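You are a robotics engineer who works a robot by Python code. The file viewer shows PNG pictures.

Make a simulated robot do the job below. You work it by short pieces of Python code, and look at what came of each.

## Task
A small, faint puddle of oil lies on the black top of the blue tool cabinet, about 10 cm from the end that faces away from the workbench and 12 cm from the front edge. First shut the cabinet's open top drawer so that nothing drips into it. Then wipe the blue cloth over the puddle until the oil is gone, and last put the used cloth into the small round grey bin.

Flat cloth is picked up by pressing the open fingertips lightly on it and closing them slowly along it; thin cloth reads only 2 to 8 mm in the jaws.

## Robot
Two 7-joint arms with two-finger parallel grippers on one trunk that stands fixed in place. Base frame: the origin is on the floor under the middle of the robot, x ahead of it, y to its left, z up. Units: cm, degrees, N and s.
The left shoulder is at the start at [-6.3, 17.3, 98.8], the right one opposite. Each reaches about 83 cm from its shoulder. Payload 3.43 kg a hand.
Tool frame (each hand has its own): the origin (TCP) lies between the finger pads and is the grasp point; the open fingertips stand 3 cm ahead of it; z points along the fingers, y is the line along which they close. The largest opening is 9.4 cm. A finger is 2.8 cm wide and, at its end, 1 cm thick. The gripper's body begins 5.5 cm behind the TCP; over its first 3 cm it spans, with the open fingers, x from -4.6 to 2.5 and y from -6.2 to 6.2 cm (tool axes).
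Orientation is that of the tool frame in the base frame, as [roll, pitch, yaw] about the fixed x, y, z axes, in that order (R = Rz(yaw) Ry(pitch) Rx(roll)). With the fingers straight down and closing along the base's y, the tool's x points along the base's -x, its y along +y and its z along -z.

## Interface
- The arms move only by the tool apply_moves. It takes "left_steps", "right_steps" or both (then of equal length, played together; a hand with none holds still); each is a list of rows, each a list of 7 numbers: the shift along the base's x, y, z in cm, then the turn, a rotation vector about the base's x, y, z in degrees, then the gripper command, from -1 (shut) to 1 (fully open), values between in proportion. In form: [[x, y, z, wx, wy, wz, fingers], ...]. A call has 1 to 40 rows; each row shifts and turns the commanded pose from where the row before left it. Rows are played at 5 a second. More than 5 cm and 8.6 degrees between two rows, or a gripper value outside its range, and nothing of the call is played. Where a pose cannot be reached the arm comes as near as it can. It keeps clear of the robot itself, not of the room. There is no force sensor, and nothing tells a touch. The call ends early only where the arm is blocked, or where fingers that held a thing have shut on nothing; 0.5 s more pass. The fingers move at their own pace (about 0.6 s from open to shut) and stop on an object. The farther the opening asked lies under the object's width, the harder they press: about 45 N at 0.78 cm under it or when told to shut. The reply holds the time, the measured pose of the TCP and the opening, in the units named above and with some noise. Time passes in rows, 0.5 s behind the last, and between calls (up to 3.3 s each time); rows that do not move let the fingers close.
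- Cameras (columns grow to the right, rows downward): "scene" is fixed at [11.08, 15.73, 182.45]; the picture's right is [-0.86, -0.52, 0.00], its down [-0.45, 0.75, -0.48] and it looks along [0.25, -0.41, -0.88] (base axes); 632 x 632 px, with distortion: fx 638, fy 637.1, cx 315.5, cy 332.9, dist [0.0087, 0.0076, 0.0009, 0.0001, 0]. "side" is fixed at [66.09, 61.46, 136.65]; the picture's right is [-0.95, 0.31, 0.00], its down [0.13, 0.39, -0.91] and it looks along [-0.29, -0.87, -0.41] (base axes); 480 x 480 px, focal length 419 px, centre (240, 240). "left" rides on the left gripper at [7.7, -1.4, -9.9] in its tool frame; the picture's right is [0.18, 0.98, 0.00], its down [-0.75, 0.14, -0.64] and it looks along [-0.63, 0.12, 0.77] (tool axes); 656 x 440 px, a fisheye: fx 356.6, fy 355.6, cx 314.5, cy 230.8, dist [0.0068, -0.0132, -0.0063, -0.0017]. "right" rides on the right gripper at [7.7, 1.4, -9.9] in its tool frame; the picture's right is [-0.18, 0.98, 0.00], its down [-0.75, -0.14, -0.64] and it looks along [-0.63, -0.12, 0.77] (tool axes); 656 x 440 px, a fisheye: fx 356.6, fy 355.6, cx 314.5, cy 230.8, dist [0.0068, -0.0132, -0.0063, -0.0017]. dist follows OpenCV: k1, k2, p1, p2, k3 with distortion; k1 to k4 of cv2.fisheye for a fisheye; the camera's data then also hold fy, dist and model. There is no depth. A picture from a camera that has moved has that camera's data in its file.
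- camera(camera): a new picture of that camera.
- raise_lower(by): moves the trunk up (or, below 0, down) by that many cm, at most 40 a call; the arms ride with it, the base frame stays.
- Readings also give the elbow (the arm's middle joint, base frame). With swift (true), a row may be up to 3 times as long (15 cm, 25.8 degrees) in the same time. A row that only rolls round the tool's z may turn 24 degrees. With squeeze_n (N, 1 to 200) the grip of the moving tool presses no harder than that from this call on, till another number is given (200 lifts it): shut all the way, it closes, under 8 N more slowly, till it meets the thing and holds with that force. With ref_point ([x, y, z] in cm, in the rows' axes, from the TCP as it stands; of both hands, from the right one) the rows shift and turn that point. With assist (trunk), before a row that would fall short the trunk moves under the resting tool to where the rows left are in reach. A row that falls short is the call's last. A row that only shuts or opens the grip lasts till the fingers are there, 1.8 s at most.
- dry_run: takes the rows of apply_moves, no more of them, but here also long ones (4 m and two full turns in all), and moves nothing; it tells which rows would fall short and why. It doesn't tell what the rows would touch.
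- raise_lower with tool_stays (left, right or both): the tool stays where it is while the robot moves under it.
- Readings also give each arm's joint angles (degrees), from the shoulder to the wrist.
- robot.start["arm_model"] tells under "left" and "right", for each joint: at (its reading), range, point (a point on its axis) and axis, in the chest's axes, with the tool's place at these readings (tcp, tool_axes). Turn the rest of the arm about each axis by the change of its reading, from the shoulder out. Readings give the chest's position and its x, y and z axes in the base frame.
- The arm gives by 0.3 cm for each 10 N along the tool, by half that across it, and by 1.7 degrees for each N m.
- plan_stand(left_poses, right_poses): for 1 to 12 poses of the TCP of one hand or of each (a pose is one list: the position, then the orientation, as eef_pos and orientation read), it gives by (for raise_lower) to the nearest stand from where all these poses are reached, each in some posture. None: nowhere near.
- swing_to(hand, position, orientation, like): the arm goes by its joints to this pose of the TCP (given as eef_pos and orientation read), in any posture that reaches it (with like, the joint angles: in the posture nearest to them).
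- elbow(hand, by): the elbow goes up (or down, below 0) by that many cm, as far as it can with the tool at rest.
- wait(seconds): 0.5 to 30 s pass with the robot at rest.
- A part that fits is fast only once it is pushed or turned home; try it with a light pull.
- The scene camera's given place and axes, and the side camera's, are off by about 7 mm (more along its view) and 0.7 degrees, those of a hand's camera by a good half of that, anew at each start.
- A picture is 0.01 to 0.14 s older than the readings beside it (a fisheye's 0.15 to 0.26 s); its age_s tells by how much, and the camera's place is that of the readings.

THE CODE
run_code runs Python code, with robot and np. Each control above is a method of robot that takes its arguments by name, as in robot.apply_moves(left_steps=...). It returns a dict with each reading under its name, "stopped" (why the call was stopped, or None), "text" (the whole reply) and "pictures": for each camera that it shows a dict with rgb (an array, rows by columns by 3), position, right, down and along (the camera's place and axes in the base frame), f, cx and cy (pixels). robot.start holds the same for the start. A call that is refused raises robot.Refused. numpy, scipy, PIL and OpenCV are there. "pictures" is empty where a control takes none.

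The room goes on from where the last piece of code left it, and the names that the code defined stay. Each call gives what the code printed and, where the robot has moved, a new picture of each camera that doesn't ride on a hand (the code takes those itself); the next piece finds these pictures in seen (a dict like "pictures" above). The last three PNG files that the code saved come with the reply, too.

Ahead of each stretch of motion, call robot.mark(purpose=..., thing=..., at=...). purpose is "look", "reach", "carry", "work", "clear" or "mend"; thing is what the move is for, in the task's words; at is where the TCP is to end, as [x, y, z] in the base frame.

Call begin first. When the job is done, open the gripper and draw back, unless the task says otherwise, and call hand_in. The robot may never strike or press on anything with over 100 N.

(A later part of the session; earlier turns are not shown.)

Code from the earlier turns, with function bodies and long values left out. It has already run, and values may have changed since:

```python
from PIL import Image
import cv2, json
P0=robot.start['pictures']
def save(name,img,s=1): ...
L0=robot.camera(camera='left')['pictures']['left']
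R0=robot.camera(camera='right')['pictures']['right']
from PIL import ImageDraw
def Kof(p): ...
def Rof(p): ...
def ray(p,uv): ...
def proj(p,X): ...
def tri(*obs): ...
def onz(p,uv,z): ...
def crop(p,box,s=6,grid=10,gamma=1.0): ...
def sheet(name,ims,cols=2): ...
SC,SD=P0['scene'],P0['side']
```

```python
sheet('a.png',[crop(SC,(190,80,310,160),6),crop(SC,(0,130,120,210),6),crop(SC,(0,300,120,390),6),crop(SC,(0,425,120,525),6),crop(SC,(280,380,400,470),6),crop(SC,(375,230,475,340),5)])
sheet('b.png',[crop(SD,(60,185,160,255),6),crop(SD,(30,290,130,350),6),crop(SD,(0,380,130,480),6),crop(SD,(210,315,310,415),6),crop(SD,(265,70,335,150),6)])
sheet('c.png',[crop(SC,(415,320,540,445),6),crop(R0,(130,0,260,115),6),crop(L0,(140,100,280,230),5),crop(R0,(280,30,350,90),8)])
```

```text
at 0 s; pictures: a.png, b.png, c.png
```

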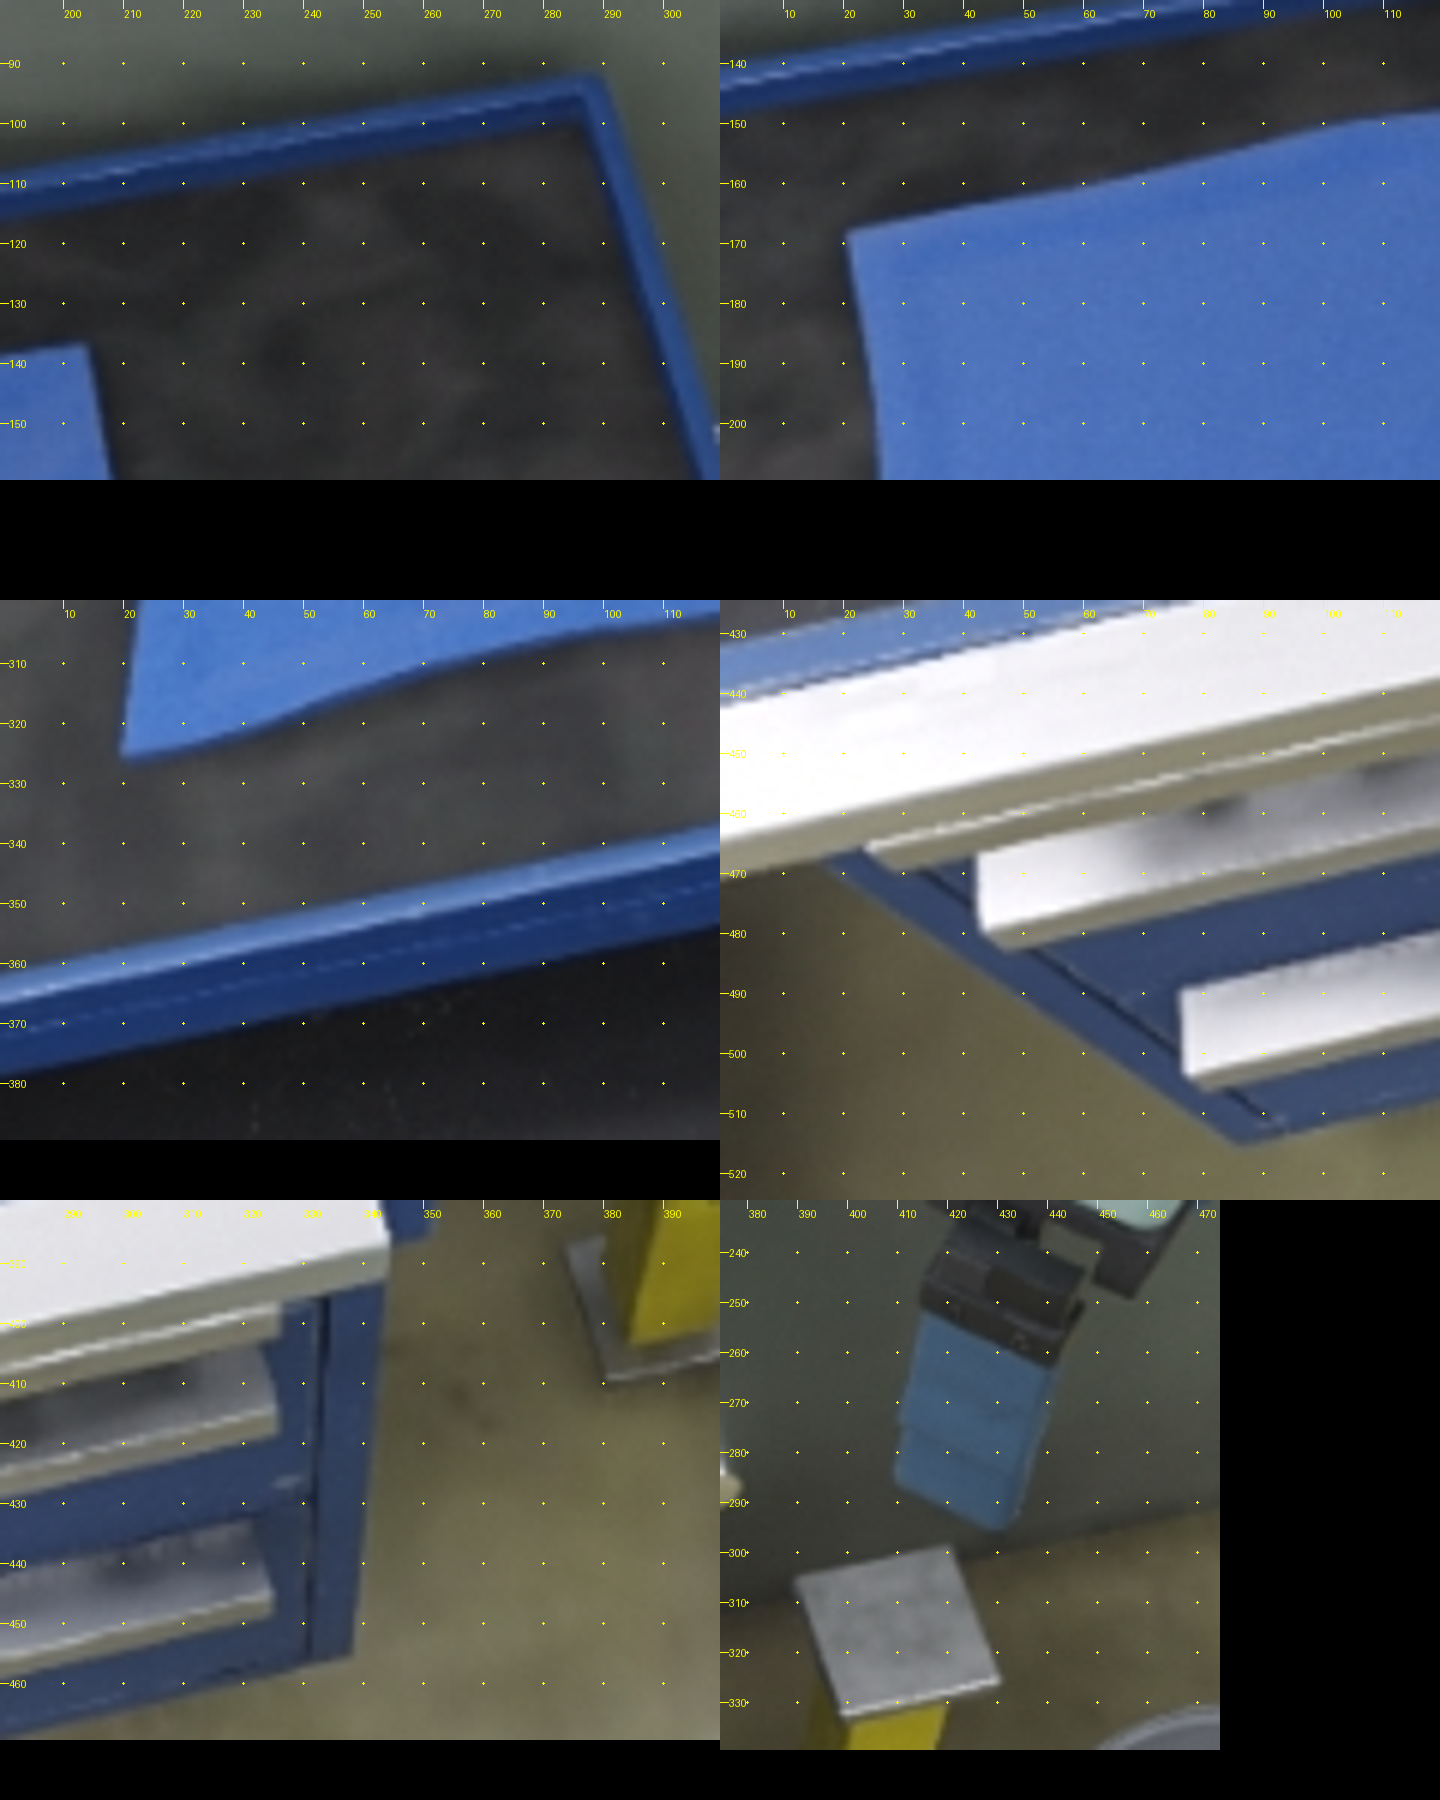

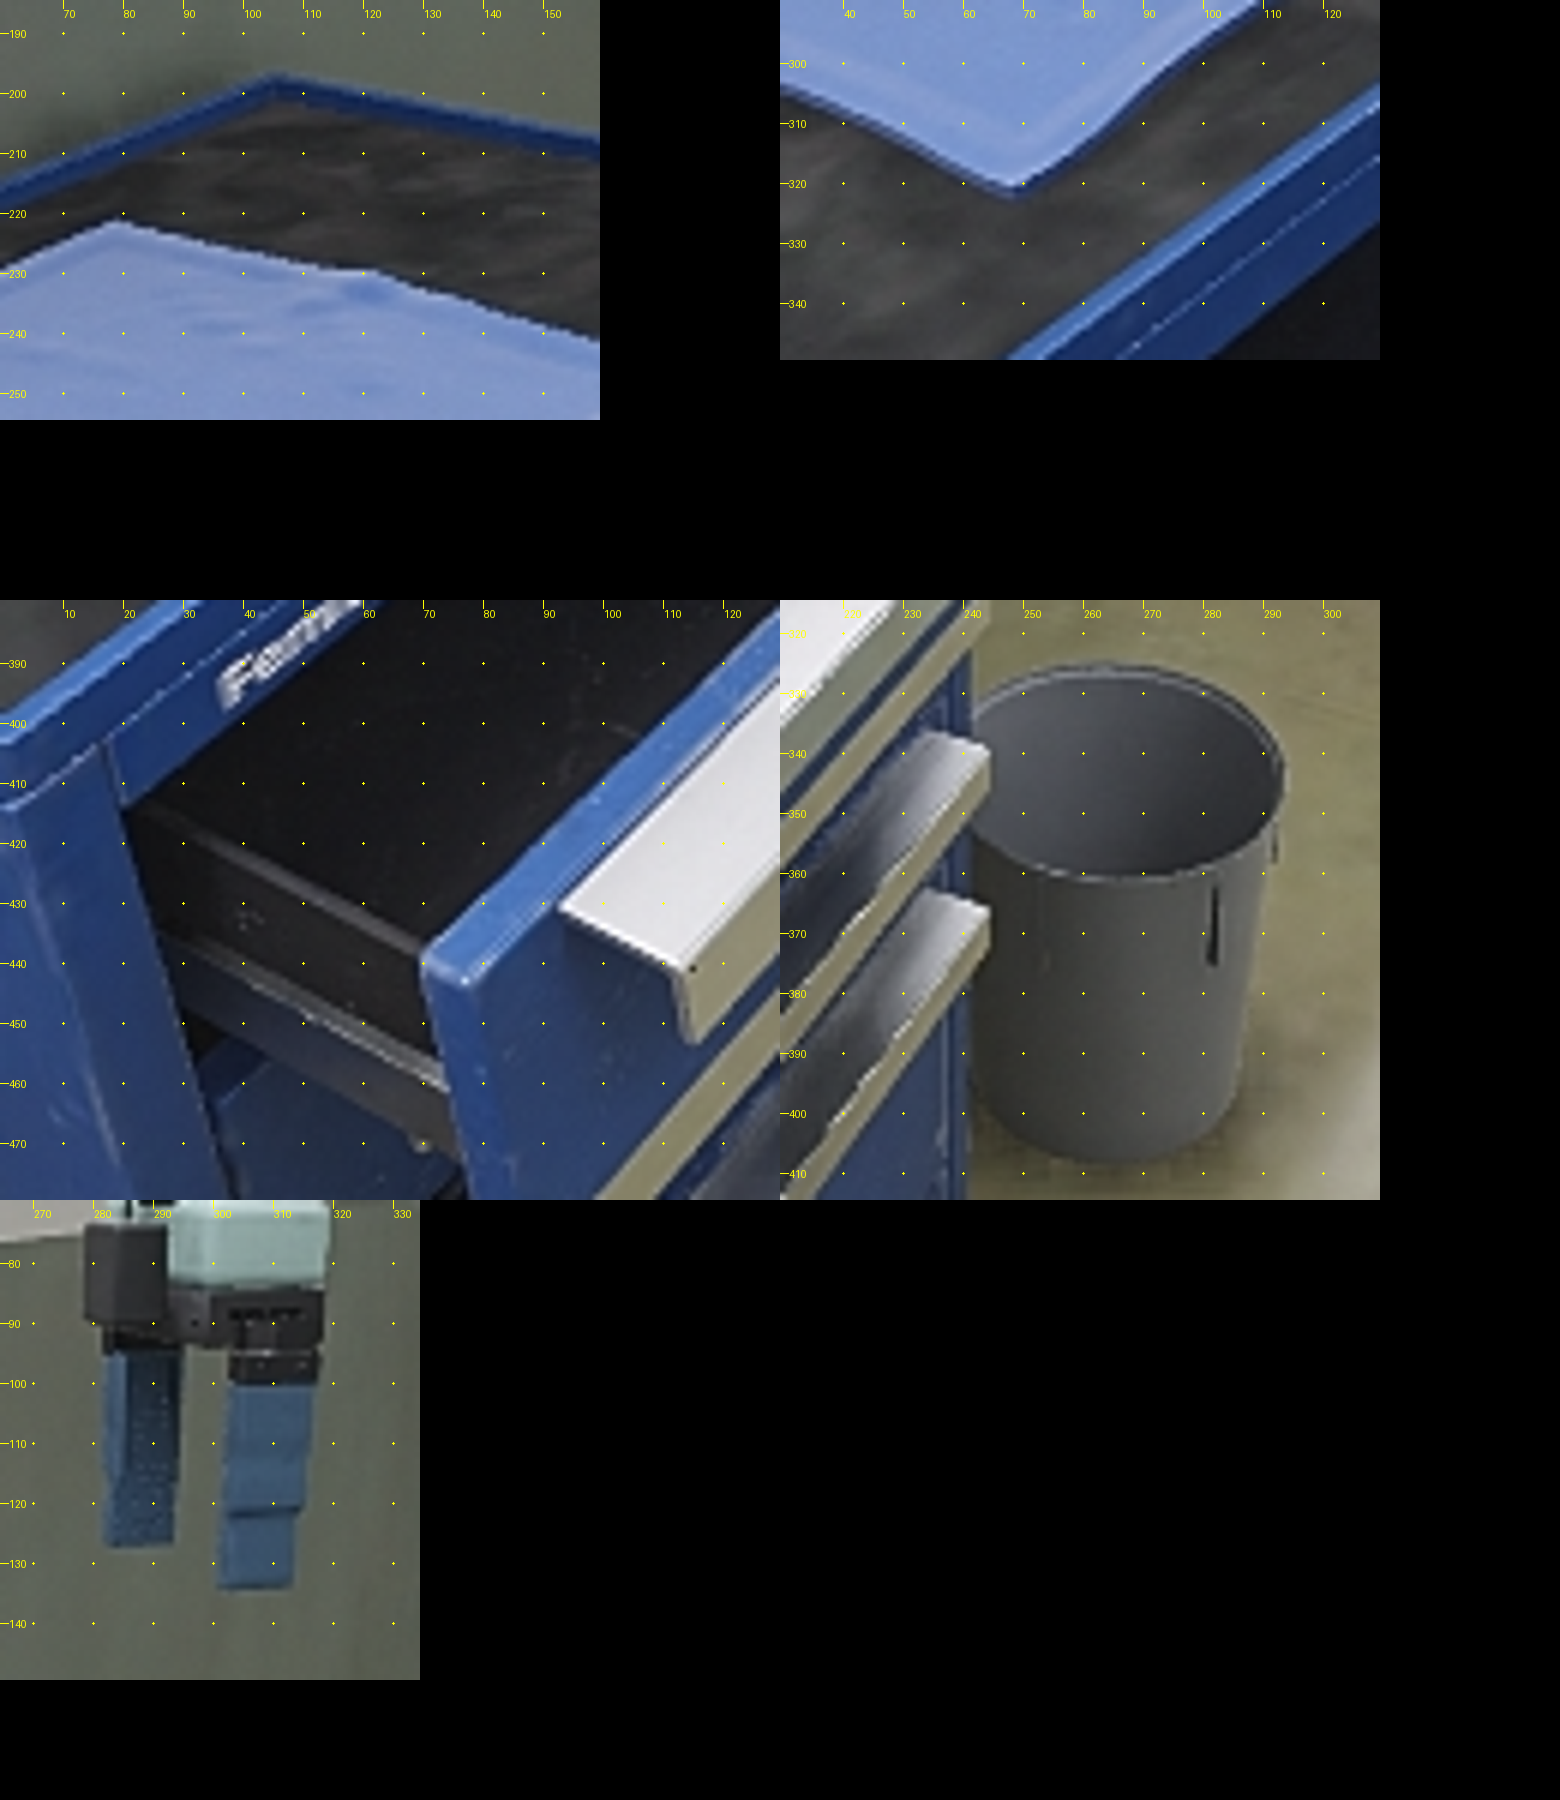

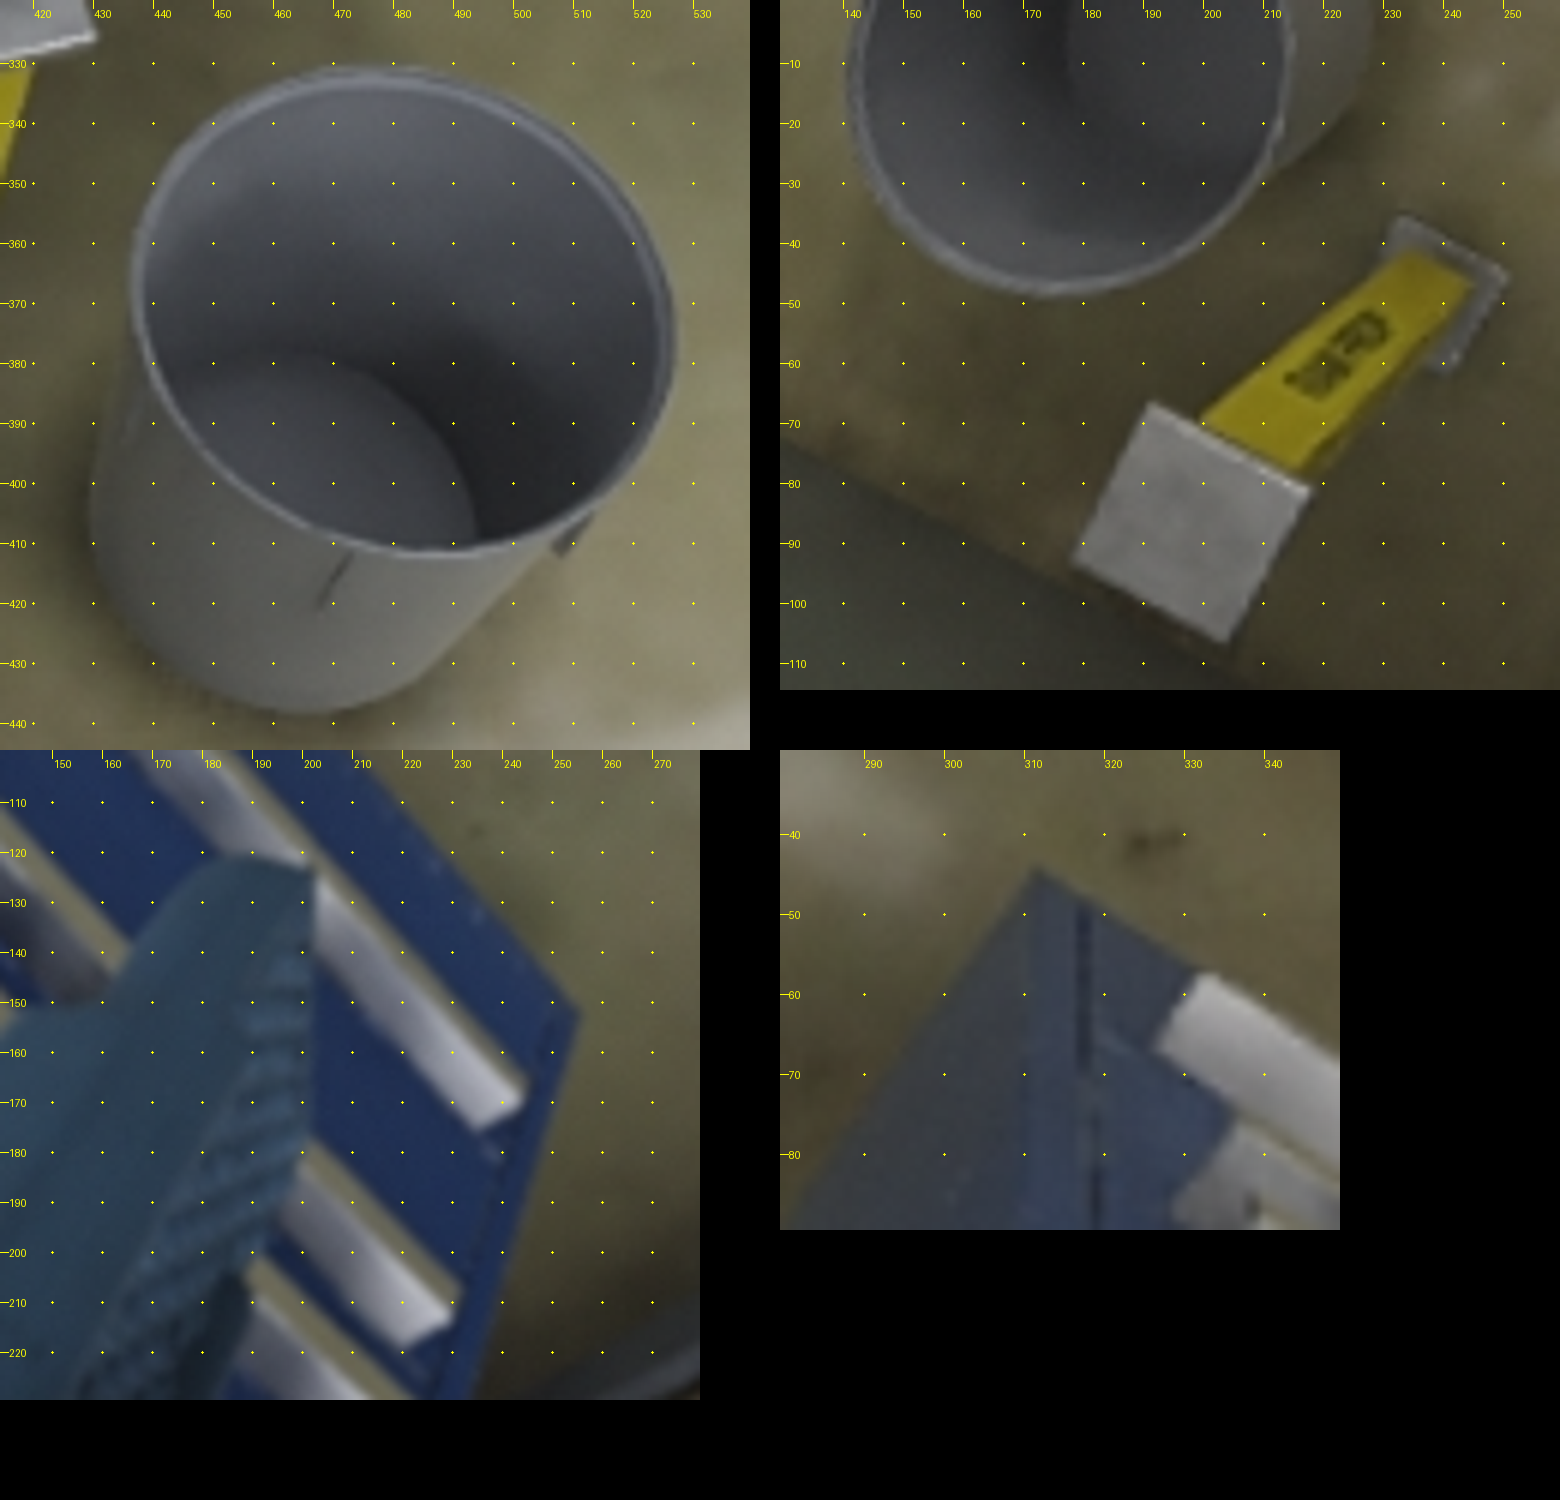

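```python
from scipy.spatial.transform import Rotation as Rot
from scipy.optimize import least_squares
views={'SC':(SC,'scene'),'SD':(SD,'side'),'R0':(R0,'right'),'L0':(L0,'left')}
obs={
'topFR':{'SC':(352.5,291),'SD':(241,222.7),'R0':(305.5,168)},
'topBR':{'SC':(289.5,91.3),'SD':(105,196.5)},
'matBR':{'SC':(285.5,100),'SD':(105.5,201.3)},
'puddle':{'SC':(273.6,243),'SD':(178,230.5),'R0':(314.8,261.8)},
'clFR':{'SC':(230.3,284.7),'SD':(181,247),'R0':(386.3,259.7)},
'clBR':{'SC':(204.2,136.6),'SD':(79,221)},
'clFL':{'SC':(19.5,326.2),'SD':(68.5,321)},
'hR_in':{'SC':(338.8,366.3),'SD':(269.7,252.2),'R0':(386.3,112.7)},
'hR_out':{'SC':(344.3,386),'SD':(283.2,254.8),'R0':(404,92.7)},
'dR_in':{'SC':(351.3,354.5),'SD':(268.5,246.2),'R0':(363.5,111.3)},
'dR_out':{'SC':(353.8,362),'SD':(273.3,247.3),'R0':(370.5,102.5)},
'botFR':{'SC':(338.2,455.3),'R0':(311.3,44)},
'botFL':{'SC':(86.5,515.7),'L0':(255.8,152.5)},
'h5L_in':{'SC':(76.3,489.5),'L0':(235,176)},
'h5L_out':{'SC':(76.7,503.7),'L0':(244.3,170)},
'h4L_out':{'SC':(43,480),'L0':(230,213.5)},
'h4R_out':{'SC':(325.5,413.3),'SD':(244.5,365.8),'R0':(336.5,76)},
'h4R_in':{'SC':(322.3,402.5),'SD':(234,362.5)},
'h5R_out':{'SC':(324.8,444.5),'R0':(332.3,57.3)},
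'h5R_in':{'SC':(321.3,432.5),'R0':(326.5,66.8)},
'p1':{'SC':(430.7,325.7),'R0':(191.2,66.3)},
'p2':{'SC':(399,332.7),'R0':(218,81)},
'p3':{'SC':(389.5,305.3),'R0':(204,106.8)},
'p4':{'SC':(420.7,298.5),'R0':(177.7,93)},
'pb':{'SC':(381,410),'R0':(251,45)},
}
del obs['h4R_in']
for k,o in obs.items(): print(k,*tri(*[(views[v][0],uv) for v,uv in o.items()]))
# fingertips
t=np.array(robot.start['right_eef_pos'])
for dy in (4.7,5.7,-4.7,-5.7):
  for dx in (-1.4,1.4): print(dx,dy,proj(SC,t+[dx,dy,-3]).round(1),proj(SD,t+[dx,dy,-3]).round(1),proj(R0,t+[dx,dy,-3]).round(1))
t=np.array(robot.start['left_eef_pos'])
for dy in (4.7,5.7,-4.7,-5.7):
  for dx in (-1.4,1.4): print(dx,dy,proj(SC,t+[dx,dy,-3]).round(1),proj(SD,t+[dx,dy,-3]).round(1),proj(L0,t+[dx,dy,-3]).round(1))
sheet('a.png',[crop(SD,(380,220,480,330),7),crop(R0,(140,150,240,250),7),crop(L0,(390,150,490,250),7),crop(SC,(70,580,170,632),7)])
```

```text
topFR [ 34.16 -33.14  96.85] [0.38, 0.37, 0.5]
topBR [ 66.87 -66.81  96.77] [0.04, 0.04]
matBR [ 66.92 -65.39  95.71] [0.03, 0.03]
puddle [ 50.26 -35.02  96.03] [0.37, 0.26, 0.44]
clFR [ 51.55 -24.49  96.32] [0.24, 0.25, 0.35]
clBR [ 74.1  -48.87  96.41] [0.01, 0.01]
clFL [74.8  -1.64 96.54] [0.02, 0.02]
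hR_in [ 30.36 -22.53  92.78] [0.32, 0.41, 0.36]
hR_out [ 27.96 -20.11  92.85] [0.3, 0.34, 0.27]
dR_in [ 29.64 -25.22  93.06] [0.29, 0.37, 0.31]
dR_out [ 28.69 -24.29  93.03] [0.31, 0.42, 0.35]
botFR [ 33.37 -32.64  16.23] [0.17, 0.17]
botFL [84.86 14.58  5.78] [0.25, 0.25]
h5L_in [80.75 11.21 30.32] [0.14, 0.14]
h5L_out [79.1  13.72 28.78] [0.16, 0.16]
h4L_out [77.55 13.89 52.87] [0.11, 0.11]
h4R_out [ 35.09 -27.37  55.51] [0.4, 0.29, 0.37]
h5R_out [ 34.45 -27.03  37.65] [0.08, 0.08]
h5R_in [ 36.62 -28.97  38.28] [0.13, 0.13]
p1 [ 25.02 -57.02  57.89] [0.03, 0.03]
p2 [ 30.5  -52.88  55.79] [0.05, 0.05]
p3 [ 35.65 -57.98  56.04] [0.09, 0.09]
p4 [ 30.05 -62.01  58.27] [0.01, 0.01]
pb [ 30.6  -53.18   8.25] [0.16, 0.16]
-1.4 4.7 [[428.8 292.7]] [[313.5 133.7]] [[422.9 134. ]]
1.4 4.7 [[407.1 282.2]] [[302.3 134.3]] [[424.1 190.5]]
-1.4 5.7 [[424.9 299.1]] [[315.6 134.4]] [[446.2 131.4]]
1.4 5.7 [[403.2 288.4]] [[304.3 135.1]] [[445.2 187.6]]
-1.4 -4.7 [[463.3 236.5]] [[295.7 127.2]] [[201.6 171. ]]
1.4 -4.7 [[442.4 227. ]] [[285.2 127.8]] [[222.6 220.8]]
-1.4 -5.7 [[466.8 230.9]] [[293.9 126.6]] [[181.6 175.5]]
1.4 -5.7 [[445.9 221.4]] [[283.5 127.2]] [[203.7 223.9]]
-1.4 4.7 [[ 79.8 731.5]] [[468.3 312.5]] [[427.4 169.6]]
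1.4 4.7 [[ 58.  714.1]] [[448.7 316.9]] [[406.6 219.3]]
-1.4 5.7 [[ 72.8 742.2]] [[475.2 317.3]] [[447.4 174. ]]
1.4 5.7 [[ 50.8 724.5]] [[455.4 321.8]] [[425.4 222.5]]
-1.4 -4.7 [[141.4 638.5]] [[413.3 275. ]] [[206.9 132.7]]
1.4 -4.7 [[120.3 623.1]] [[395.8 278.2]] [[205.7 189. ]]
-1.4 -5.7 [[147.5 629.3]] [[408.4 271.6]] [[183.7 130.1]]
1.4 -5.7 [[126.4 614.1]] [[391.1 274.7]] [[184.6 186.2]]
at 0 s; pictures: a.png
```

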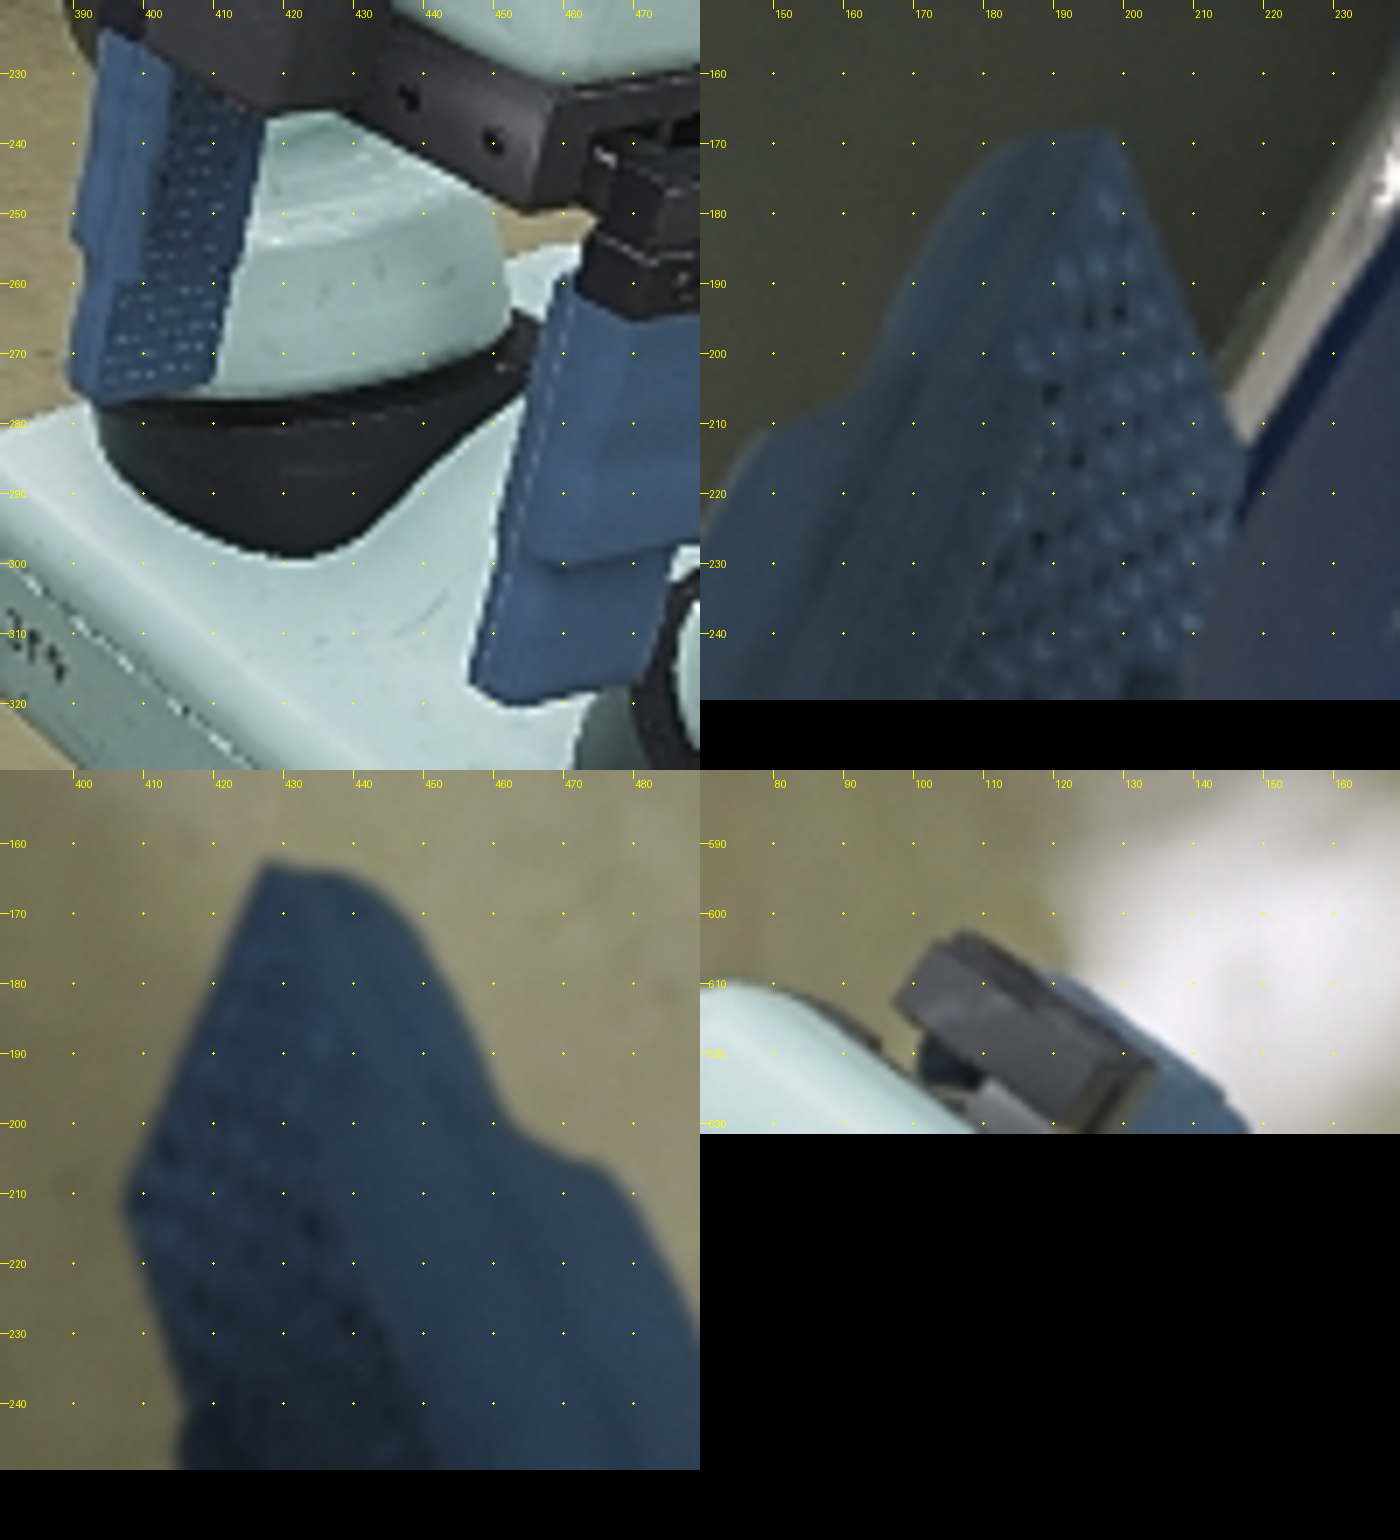

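```python
tR=np.array(robot.start['right_eef_pos']); tL=np.array(robot.start['left_eef_pos'])
known=[ # view, point, uv, sigma px
('SC',tR+[-1.3,5.5,-3],(431.5,296.5),2),('SC',tR+[1.3,5.5,-3],(409.5,286.3),2),
('SD',tR+[-1.3,5.5,-3],(313.3,133.8),1),('SD',tR+[1.3,4.7,-3],(300.5,134.3),1),
('SD',tR+[-1.3,-4.7,-3],(293.5,127),1),('SD',tR+[1.3,-5.5,-3],(281.7,127.2),1),
('SD',tL+[-1.3,-4.7,-3],(410,274.3),1.5),('SD',tL+[1.3,-4.7,-3],(393.5,277.5),1.5),('SD',tL+[1.3,4.7,-3],(446.5,317.3),1.5),
('R0',tR+[-1.3,4.7,-3],(420.5,131),3),('R0',tR+[1.3,4.7,-3],(421.5,186),4),('R0',tR+[-1.3,-4.7,-3],(199,167.7),3),('R0',tR+[1.3,-4.7,-3],(218.5,215),3),
('L0',tL+[-1.3,4.7,-3],(427,162),3),('L0',tL+[1.3,4.7,-3],(406.7,211.5),3),('L0',tL+[-1.3,-4.7,-3],(202.5,123.5),3),
]
camn=['scene','side','right','left']
def corr(p,c):
    q=dict(p); R=Rof(p)
    q['position']=np.array(p['position'])+R@c[:3]
    R2=R@Rot.from_rotvec(np.radians(c[3:])).as_matrix()
    q['right'],q['down'],q['along']=R2.T
    return q
samez=[('topFR','topBR',0,.05),('matBR','puddle',0,.15),('clFR','clBR',0,.1),('clFR','clFL',0,.1),('clFR','puddle',.2,.15),('hR_in','hR_out',0,.05),('dR_in','dR_out',0,.05),('botFR','botFL',0,.1),('h5L_in','h5L_out',0,.1),('h5L_in','h5R_in',0,.1),('h5L_out','h5R_out',0,.1),('h4L_out','h4R_out',0,.1),('p1','p2',0,.1),('p1','p3',0,.1),('p1','p4',0,.1)]
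sameu=[('topFR','topBR'),('topFR','botFR'),('hR_in','hR_out'),('hR_out','h4R_out'),('hR_out','h5R_out'),('h5R_in','h5R_out'),('h5L_in','h5L_out'),('h5L_out','h4L_out')]
samev=[('topFR','botFR'),('botFR','botFL'),('h5L_out','h5R_out'),('h4L_out','h4R_out'),('h4L_out','h5L_out'),('h5L_in','h5R_in'),('hR_in','dR_out')]
def BA():
    names=list(obs)
    X0=np.array([tri(*[(views[v][0],uv) for v,uv in obs[k].items()])[0] for k in names])
    def res(x):
        C=x[:24].reshape(4,6); th=x[24]; X=dict(zip(names,x[25:].reshape(-1,3)))
        V={v:corr(p,C[camn.index(c)]) for v,(p,c) in views.items()}
        r=[]
        for i in range(4):
            s=1 if i<2 else .6
            r+=list(C[i]/(s*np.array([.4,.4,.7,.45,.45,.45])))
        for k in names:
            for v,uv in obs[k].items(): r+=list((proj(V[v],X[k])[0]-uv)/.6)
        for v,P,uv,s in known: r+=list((proj(V[v],P)[0]-uv)/s)
        for a,b,d,s in samez: r.append((X[a][2]-X[b][2]-d)/s)
        u=np.array([np.cos(th),np.sin(th),0]); w=np.array([np.sin(th),-np.cos(th),0])
        for a,b in sameu: r.append((X[a]-X[b])@u/.15)
        for a,b in samev: r.append((X[a]-X[b])@w/.15)
        r.append((X['pb'][2]-.5)/.5)
        return np.array(r)
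    s=least_squares(res,np.r_[np.zeros(24),np.radians(44.5),X0.ravel()],loss='soft_l1',f_scale=2)
    cov=np.linalg.inv(s.jac.T@s.jac); sd=np.sqrt(np.diag(cov))
    return dict(zip(camn,s.x[:24].reshape(4,6))),s.x[24],dict(zip(names,s.x[25:].reshape(-1,3))),dict(zip(names,sd[25:].reshape(-1,3))),s
CC,th,XX,SDV,s=BA()
U=np.array([np.cos(th),np.sin(th),0]); Vv=np.array([np.sin(th),-np.cos(th),0])
print(s.cost,len(s.fun),np.degrees(th),np.abs(s.fun).max())
for k in CC: print(k,CC[k].round(2))
for k in XX: print(k,XX[k].round(2),SDV[k].round(2),'uv',round((XX[k]-XX['topFR'])@U,2),round((XX[k]-XX['topFR'])@Vv,2))
```

```text
14.580482340337223 199 45.01504308340418 1.711698558882062
scene [ 0.01 -0.25  1.2  -0.38 -0.3  -0.02]
side [ 0.03 -0.01 -0.13 -0.09  0.25 -0.11]
right [ 0.1   0.25 -0.04  0.1   0.06 -0.07]
left [ 0.12  0.3   0.28 -0.13 -0.18 -0.06]
topFR [ 34.12 -32.61  96.94] [0.12 0.12 0.17] uv 0.0 0.0
topBR [ 66.39 -64.96  96.95] [0.22 0.32 0.17] uv -0.07 45.69
matBR [ 66.35 -63.44  96.08] [0.22 0.34 0.2 ] uv 0.97 44.59
puddle [ 50.12 -34.47  96.13] [0.15 0.15 0.16] uv 9.99 12.63
clFR [ 51.42 -24.04  96.43] [0.14 0.13 0.15] uv 18.29 6.17
clBR [ 73.61 -47.63  96.47] [0.22 0.27 0.17] uv 17.29 38.54
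clFL [74.51 -1.29 96.48] [0.21 0.18 0.16] uv 50.7 6.42
hR_in [ 30.39 -22.08  92.86] [0.1  0.1  0.14] uv 4.8 -10.09
hR_out [ 28.03 -19.71  92.87] [0.1  0.1  0.14] uv 4.82 -13.44
dR_in [ 29.69 -24.78  93.08] [0.11 0.1  0.15] uv 2.4 -8.67
dR_out [ 28.72 -23.84  93.08] [0.1  0.1  0.15] uv 2.38 -10.03
botFR [ 34.13 -32.61  12.65] [0.18 0.19 0.83] uv -0.0 0.0
botFL [81.98 15.26 12.65] [0.42 0.28 0.83] uv 67.68 0.01
h5L_in [78.49 11.96 35.14] [0.37 0.24 0.51] uv 62.89 -0.13
h5L_out [76.17 14.35 35.14] [0.35 0.23 0.51] uv 62.93 -3.46
h4L_out [76.14 14.33 55.58] [0.33 0.21 0.34] uv 62.91 -3.46
h4R_out [ 35.1  -26.82  55.59] [0.16 0.17 0.33] uv 4.78 -3.4
h5R_out [ 35.14 -26.81  35.14] [0.19 0.2  0.51] uv 4.82 -3.39
h5R_in [ 37.45 -29.    35.14] [0.21 0.22 0.52] uv 4.91 -0.2
p1 [ 26.25 -59.78  50.85] [0.22 0.46 0.86] uv -24.78 13.63
p2 [ 31.68 -54.38  50.85] [0.24 0.42 0.87] uv -17.13 13.66
p3 [ 37.13 -59.82  50.85] [0.27 0.47 0.87] uv -17.12 21.36
p4 [ 31.7  -65.31  50.85] [0.25 0.51 0.87] uv -24.84 21.41
pb [ 31.8  -54.74   0.58] [0.28 0.32 0.49] uv -17.3 14.0
at 0 s; pictures: none, as the robot has not moved
```

```python
O=XX['topFR'].copy(); O[2]=0
def cab(u,v,z): return O+u*U+v*Vv+np.array([0,0,z])
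def tocab(X): X=np.array(X); return np.array([(X-O)@U,(X-O)@Vv,X[2]]).round(2)
def fix(p,c): return corr(p,CC[c])
sc,sd,r0=fix(SC,'scene'),fix(SD,'side'),fix(R0,'right')
rim={0:[(476,330.5),(500,334.5),(520,352),(527.3,375),(520,398),(505,409.3),(487,412.5),(465,407.5),(447,394),(436.3,366),(441,347),(456,335)],
     1:[(264,324.7),(280,328.5),(293.8,344),(286,357),(268,361.5),(250,358),(245,331)],
     2:[(140.3,10),(146,32),(160,45),(176,49),(196,44),(210,28),(215,8)]}
def rb(x):
    return [np.linalg.norm(onz(p,uv,x[2])[:2]*0+ (lambda o,d:(o+d*(x[2])/d[2]-d*o[2]/d[2]))(*ray(p,uv))[:2]-x[:2])-x[3] for i,p in enumerate((sc,sd,r0)) for uv in rim[i]]
b=least_squares(rb,[12,-55,28,11]); print('bin',b.x.round(2),b.fun.round(2)); BIN=b.x
print('bin cab',tocab(BIN[:3]))
for uv in [(259.3,246),(268,253.3),(287.5,243),(276,233.2),(282,249),(266,237)]: print('puddle',tocab(onz(sc,uv,96.15)))
def onv(p,uv,v):
    o,d=ray(p,uv); return tocab(o+d*(v-(o-O)@Vv)/(d@Vv))
print('lip',onv(sd,(114.5,441),-13.44),onv(sd,(116,453.3),-13.44),onv(sd,(282.7,263.5),-13.44),'front bottom',onv(sc,(351.3,385),-10.03))
print('side handle end',tocab(tri((sc,(371.7,288.3)),(r0,(256.5,146.5)))[0]))
def ori(yaw,tilt,roll=0):
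    # fingers down, tilted by tilt toward heading yaw; roll about the fingers
    return Rot.from_euler('z',yaw,degrees=True)*Rot.from_euler('y',-tilt,degrees=True)*Rot.from_euler('xyz',[180,0,180],degrees=True)*Rot.from_euler('z',roll,degrees=True)
def pose(p,R): return [float(a) for a in list(p)+list(R.as_euler('xyz',degrees=True))]
for u,v in [(23,11),(26,14),(30,18),(34,22)]:
    for t in (0,10,20,30):
        r=robot.plan_stand(right_poses=[pose(cab(u,v,99.2),ori(-5,t))])
        print(u,v,cab(u,v,99.2).round(1),t,r['text'][:200])
```

```text
bin [ 11.42 -68.18  27.46  11.95] [-0.04  0.44  0.23 -0.01  0.04  0.08  0.03  0.02  0.02 -0.02  0.25  0.
  0.23 -0.21 -0.17  0.02 -0.14 -0.22 -0.77  0.02 -0.16 -0.06  0.1   0.34
  0.01 -0.02]
bin cab [-41.21   9.08  27.46]
puddle [12.38 12.6  96.15]
puddle [11.29 10.83 96.15]
puddle [ 7.76 12.08 96.15]
puddle [ 9.19 14.48 96.15]
puddle [ 8.9  11.12 96.15]
puddle [10.95 14.12 96.15]
lip [ 62.72 -13.44  92.43] [ 62.8  -13.44  90.34] [  4.71 -13.44  90.51] front bottom [  2.38 -10.03  84.23]
side handle end [-5.12  4.95 88.37]
23 11 [ 58.2 -24.1  99.2] 0 by: None
23 11 [ 58.2 -24.1  99.2] 10 by: None
23 11 [ 58.2 -24.1  99.2] 20 by: None
23 11 [ 58.2 -24.1  99.2] 30 by: 0.0
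26 14 [ 62.4 -24.1  99.2] 0 by: None
26 14 [ 62.4 -24.1  99.2] 10 by: None
26 14 [ 62.4 -24.1  99.2] 20 by: None
26 14 [ 62.4 -24.1  99.2] 30 by: None
30 18 [ 68.1 -24.1  99.2] 0 by: None
30 18 [ 68.1 -24.1  99.2] 10 by: None
30 18 [ 68.1 -24.1  99.2] 20 by: None
30 18 [ 68.1 -24.1  99.2] 30 by: None
34 22 [ 73.7 -24.1  99.2] 0 by: None
34 22 [ 73.7 -24.1  99.2] 10 by: None
34 22 [ 73.7 -24.1  99.2] 20 by: None
34 22 [ 73.7 -24.1  99.2] 30 by: None
at 0 s; pictures: scene, side
```

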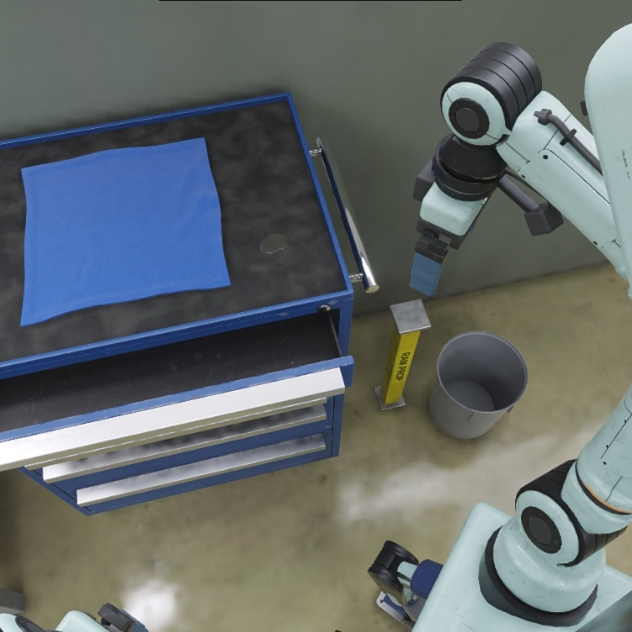

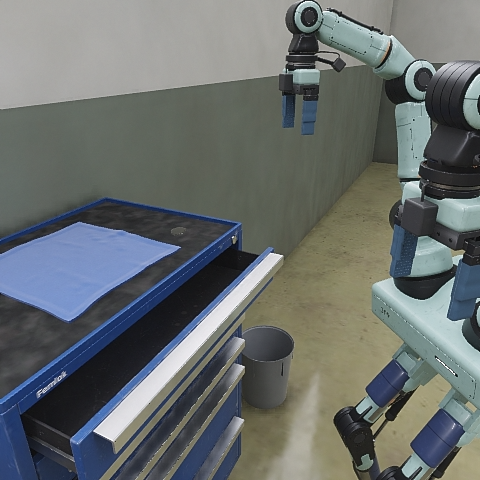

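```python
def topview(p,z=96.3,xr=(30,90),yr=(-60,0),s=14,gamma=1):
    # image up = +x, left = +y
    xs=np.arange(xr[1],xr[0],-1/s); ys=np.arange(yr[1],yr[0],-1/s)
    G=np.stack(np.meshgrid(xs,ys,indexing='ij'),-1); P=np.c_[G.reshape(-1,2),np.full(G.shape[0]*G.shape[1],z)]
    uv=proj(p,P).reshape(G.shape).astype(np.float32)
    a=cv2.remap(p['rgb'],uv[...,0],uv[...,1],cv2.INTER_CUBIC)
    if gamma!=1: a=(255*(a/255.)**gamma).astype(np.uint8)
    im=Image.fromarray(a); d=ImageDraw.Draw(im)
    for x in range(xr[0],xr[1],5):
        d.text((2,(xr[1]-x)*s-5),str(x),fill=(255,255,0))
        for y in range(yr[0],yr[1],5):
            X,Y=(yr[1]-y)*s,(xr[1]-x)*s; d.ellipse([X-1,Y-1,X+1,Y+1],fill=(255,255,0))
    for y in range(yr[0],yr[1],5): d.text(((yr[1]-y)*s-8,2),str(y),fill=(255,255,0))
    return im
topview(sc,96.45).save('a.png')
state=dict(robot.start)
def cur(h='right'):
    return np.array(state[h+'_eef_pos'],float),Rot.from_euler('xyz',state[h+'_orientation'],degrees=True)
def row(p0,R0_,p1,R1,g): return [float(a) for a in list(np.array(p1)-p0)+list(np.degrees((R1*R0_.inv()).as_rotvec()))+[g]]
p,R=cur()
for t in (0,10,20,25,30,35,40,45,50):
    out=[]
    for x in range(48,70,1):
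        r=robot.plan_stand(right_poses=[pose([x,-24.1,99.4],ori(-5,t))])
        if r.get('by') is None: break
        out.append((x,r['by']))
    print(t,out[-4:])
for x,t in [(56,20),(58,25),(58,30),(60,35),(62,40)]:
    print(x,t,robot.dry_run(right_steps=[row(p,R,[x,-24.1,99.4],ori(-5,t),1)])['text'])
```

```text
0 [(48, 0.0)]
10 [(49, 0.0), (50, 0.0), (51, 0.0), (52, 0.0)]
20 [(53, 0.0), (54, 0.0), (55, 0.0), (56, 0.0)]
25 [(55, 0.0), (56, 0.0), (57, 0.0), (58, 0.0)]
30 [(56, 0.0), (57, 0.0), (58, 0.0), (59, 0.0)]
35 [(58, 0.0), (59, 0.0), (60, 0.0), (61, 0.0)]
40 [(60, 0.0), (61, 0.0), (62, 0.0), (63, 0.0)]
45 [(62, 0.0), (63, 0.0), (64, 0.0), (65, 0.0)]
50 [(63, 0.0), (64, 0.0), (65, 0.0), (66, 0.0)]
56 20 every row is in reach
58 25 every row is in reach
58 30 every row is in reach
60 35 every row is in reach
62 40 every row is in reach
at 0 s; pictures: scene, side, a.png
```

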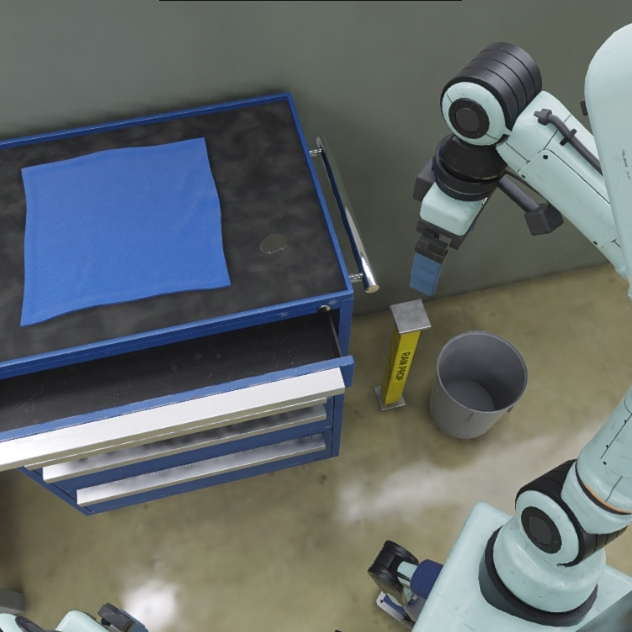

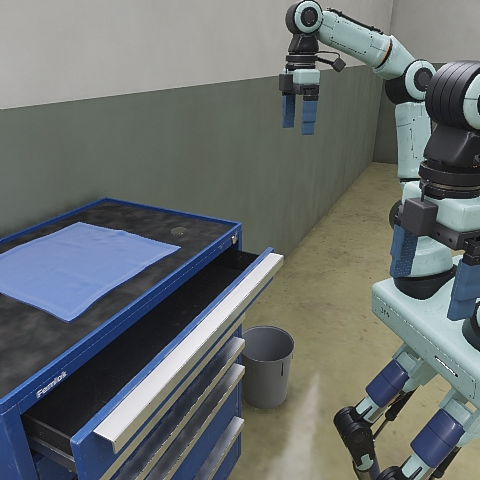

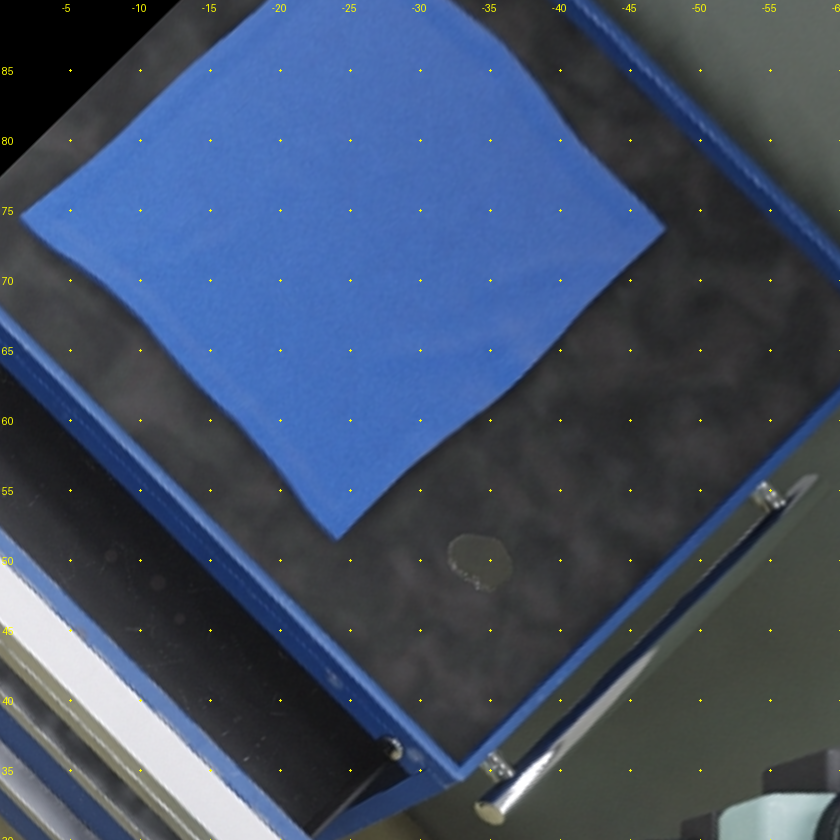

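```python
from scipy.interpolate import CubicSpline, PchipInterpolator
from scipy.spatial.transform import Slerp
cmd={'p':np.array(robot.start['right_eef_pos'],float),'R':cur()[1],'g':1.0}
def path(wps,vmax=4.0,wmax=7.0,n=None,start=None):
    """wps: list of (p,R,g); smooth eased path from the commanded pose"""
    s0=start or (cmd['p'],cmd['R'],cmd['g'])
    W=[s0]+list(wps)
    Pp=np.array([w[0] for w in W],float); Rs=Rot.concatenate([w[1] for w in W]); G=[w[2] for w in W]
    d=[max(np.linalg.norm(Pp[i+1]-Pp[i])/vmax,np.degrees((Rs[i+1]*Rs[i].inv()).magnitude())/wmax,1e-3) for i in range(len(W)-1)]
    T=np.r_[0,np.cumsum(d)]
    Pc=np.array([[(q-O)@U,(q-O)@Vv,q[2]] for q in Pp])
    f=PchipInterpolator(T,Pc); sl=Slerp(T,Rs)
    N=n or int(np.ceil(T[-1]))+2
    while True:
        w=np.minimum(np.minimum(np.arange(1,N+1),np.arange(N,0,-1)),3.); t=np.clip(np.r_[0,np.cumsum(w)]/w.sum()*T[-1],0,T[-1])
        pp=[cab(*q) for q in f(t)]; rr=sl(t); gg=np.interp(t,T,G)
        rows=[row(pp[i],rr[i],pp[i+1],rr[i+1],gg[i+1]) for i in range(N)]
        a=np.array(rows)
        if np.linalg.norm(a[:,:3],axis=1).max()<4.9 and np.linalg.norm(a[:,3:6],axis=1).max()<8.4: return rows
        N+=1
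def show(r):
    print('stopped',r['stopped'],'t',r['time_s'],'pos',r['right_eef_pos'],'cab',tocab(r['right_eef_pos']),'ori',r['right_orientation'],'w',r['right_width'],'\n joints',r['right_joint angles'],'elbow',r['right_elbow'],'chest',r['chest position'])
def go(rows,**k):
    r=robot.apply_moves(right_steps=rows,**k); state.update(r)
    for a in rows:
        cmd['p']=cmd['p']+a[:3]; cmd['R']=Rot.from_rotvec(np.radians(a[3:6]))*cmd['R']; cmd['g']=a[6]
    show(r); print(' err',(np.array(r['right_eef_pos'])-cmd['p']).round(2),np.degrees((cur()[1]*cmd['R'].inv()).as_rotvec()).round(2))
    return r
Rd=ori(-45,25)
rows=path([(cab(18,-19.5,103),ori(-35,19),-.6),(cab(25,-18.5,93.8),Rd,-1)])
print(len(rows)); d=robot.dry_run(right_steps=rows+[[*(Vv*13.2),0,0,0,-1]]); print(d['text'])
if 'every row' in d['text']:
    robot.mark(purpose='reach',thing="the cabinet's open top drawer",at=list(cab(25,-18.5,93.8)))
    r=go(rows); print(r['text'], r['pictures'].keys())
    R1=robot.camera(camera='right')['pictures']['right']; save('a.png',R1['rgb'],2); st1=dict(state)
```

```text
14
every row is in reach
stopped None t 3.4 pos [38.78, -1.63, 93.87] cab [ 25.2  -18.61  93.87] ori [-179.8, 25.0, 134.9] w 0.0 
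 joints [-2.7, 40.2, 49.4, 96.0, -74.7, 85.9, 117.3] elbow [19.56, -21.89, 118.07] chest [-9.3, 0.01, 99.15]
 err [0.07 0.22 0.07] [-0.13  0.13 -0.18]
time_s: 3.4
left_eef_pos: [29.79, 26.46, 112.38]
left_orientation: [-180.0, 0.0, -180.0]
left_width: 9.42
left_joint angles: [-6.6, -3.2, 2.3, 85.1, -20.9, 91.8, 5.5]
left_elbow: [-0.15, 28.13, 128.9]
right_eef_pos: [38.78, -1.63, 93.87]
right_orientation: [-179.8, 25.0, 134.9]
right_width: 0.0
right_joint angles: [-2.7, 40.2, 49.4, 96.0, -74.7, 85.9, 117.3]
right_elbow: [19.56, -21.89, 118.07]
right joints allow a turn about the tool's z of: [60.0, -290.0]
trunk travel left (down, up): [-26.6, 7.0]
chest position: [-9.3, 0.01, 99.15]
chest axes: [[0.9881, 0.0, -0.1541], [0.0, 1.0, 0.0001], [0.1541, -0.0001, 0.9881]] dict_keys([])
at 3 s; pictures: scene, side, a.png
```

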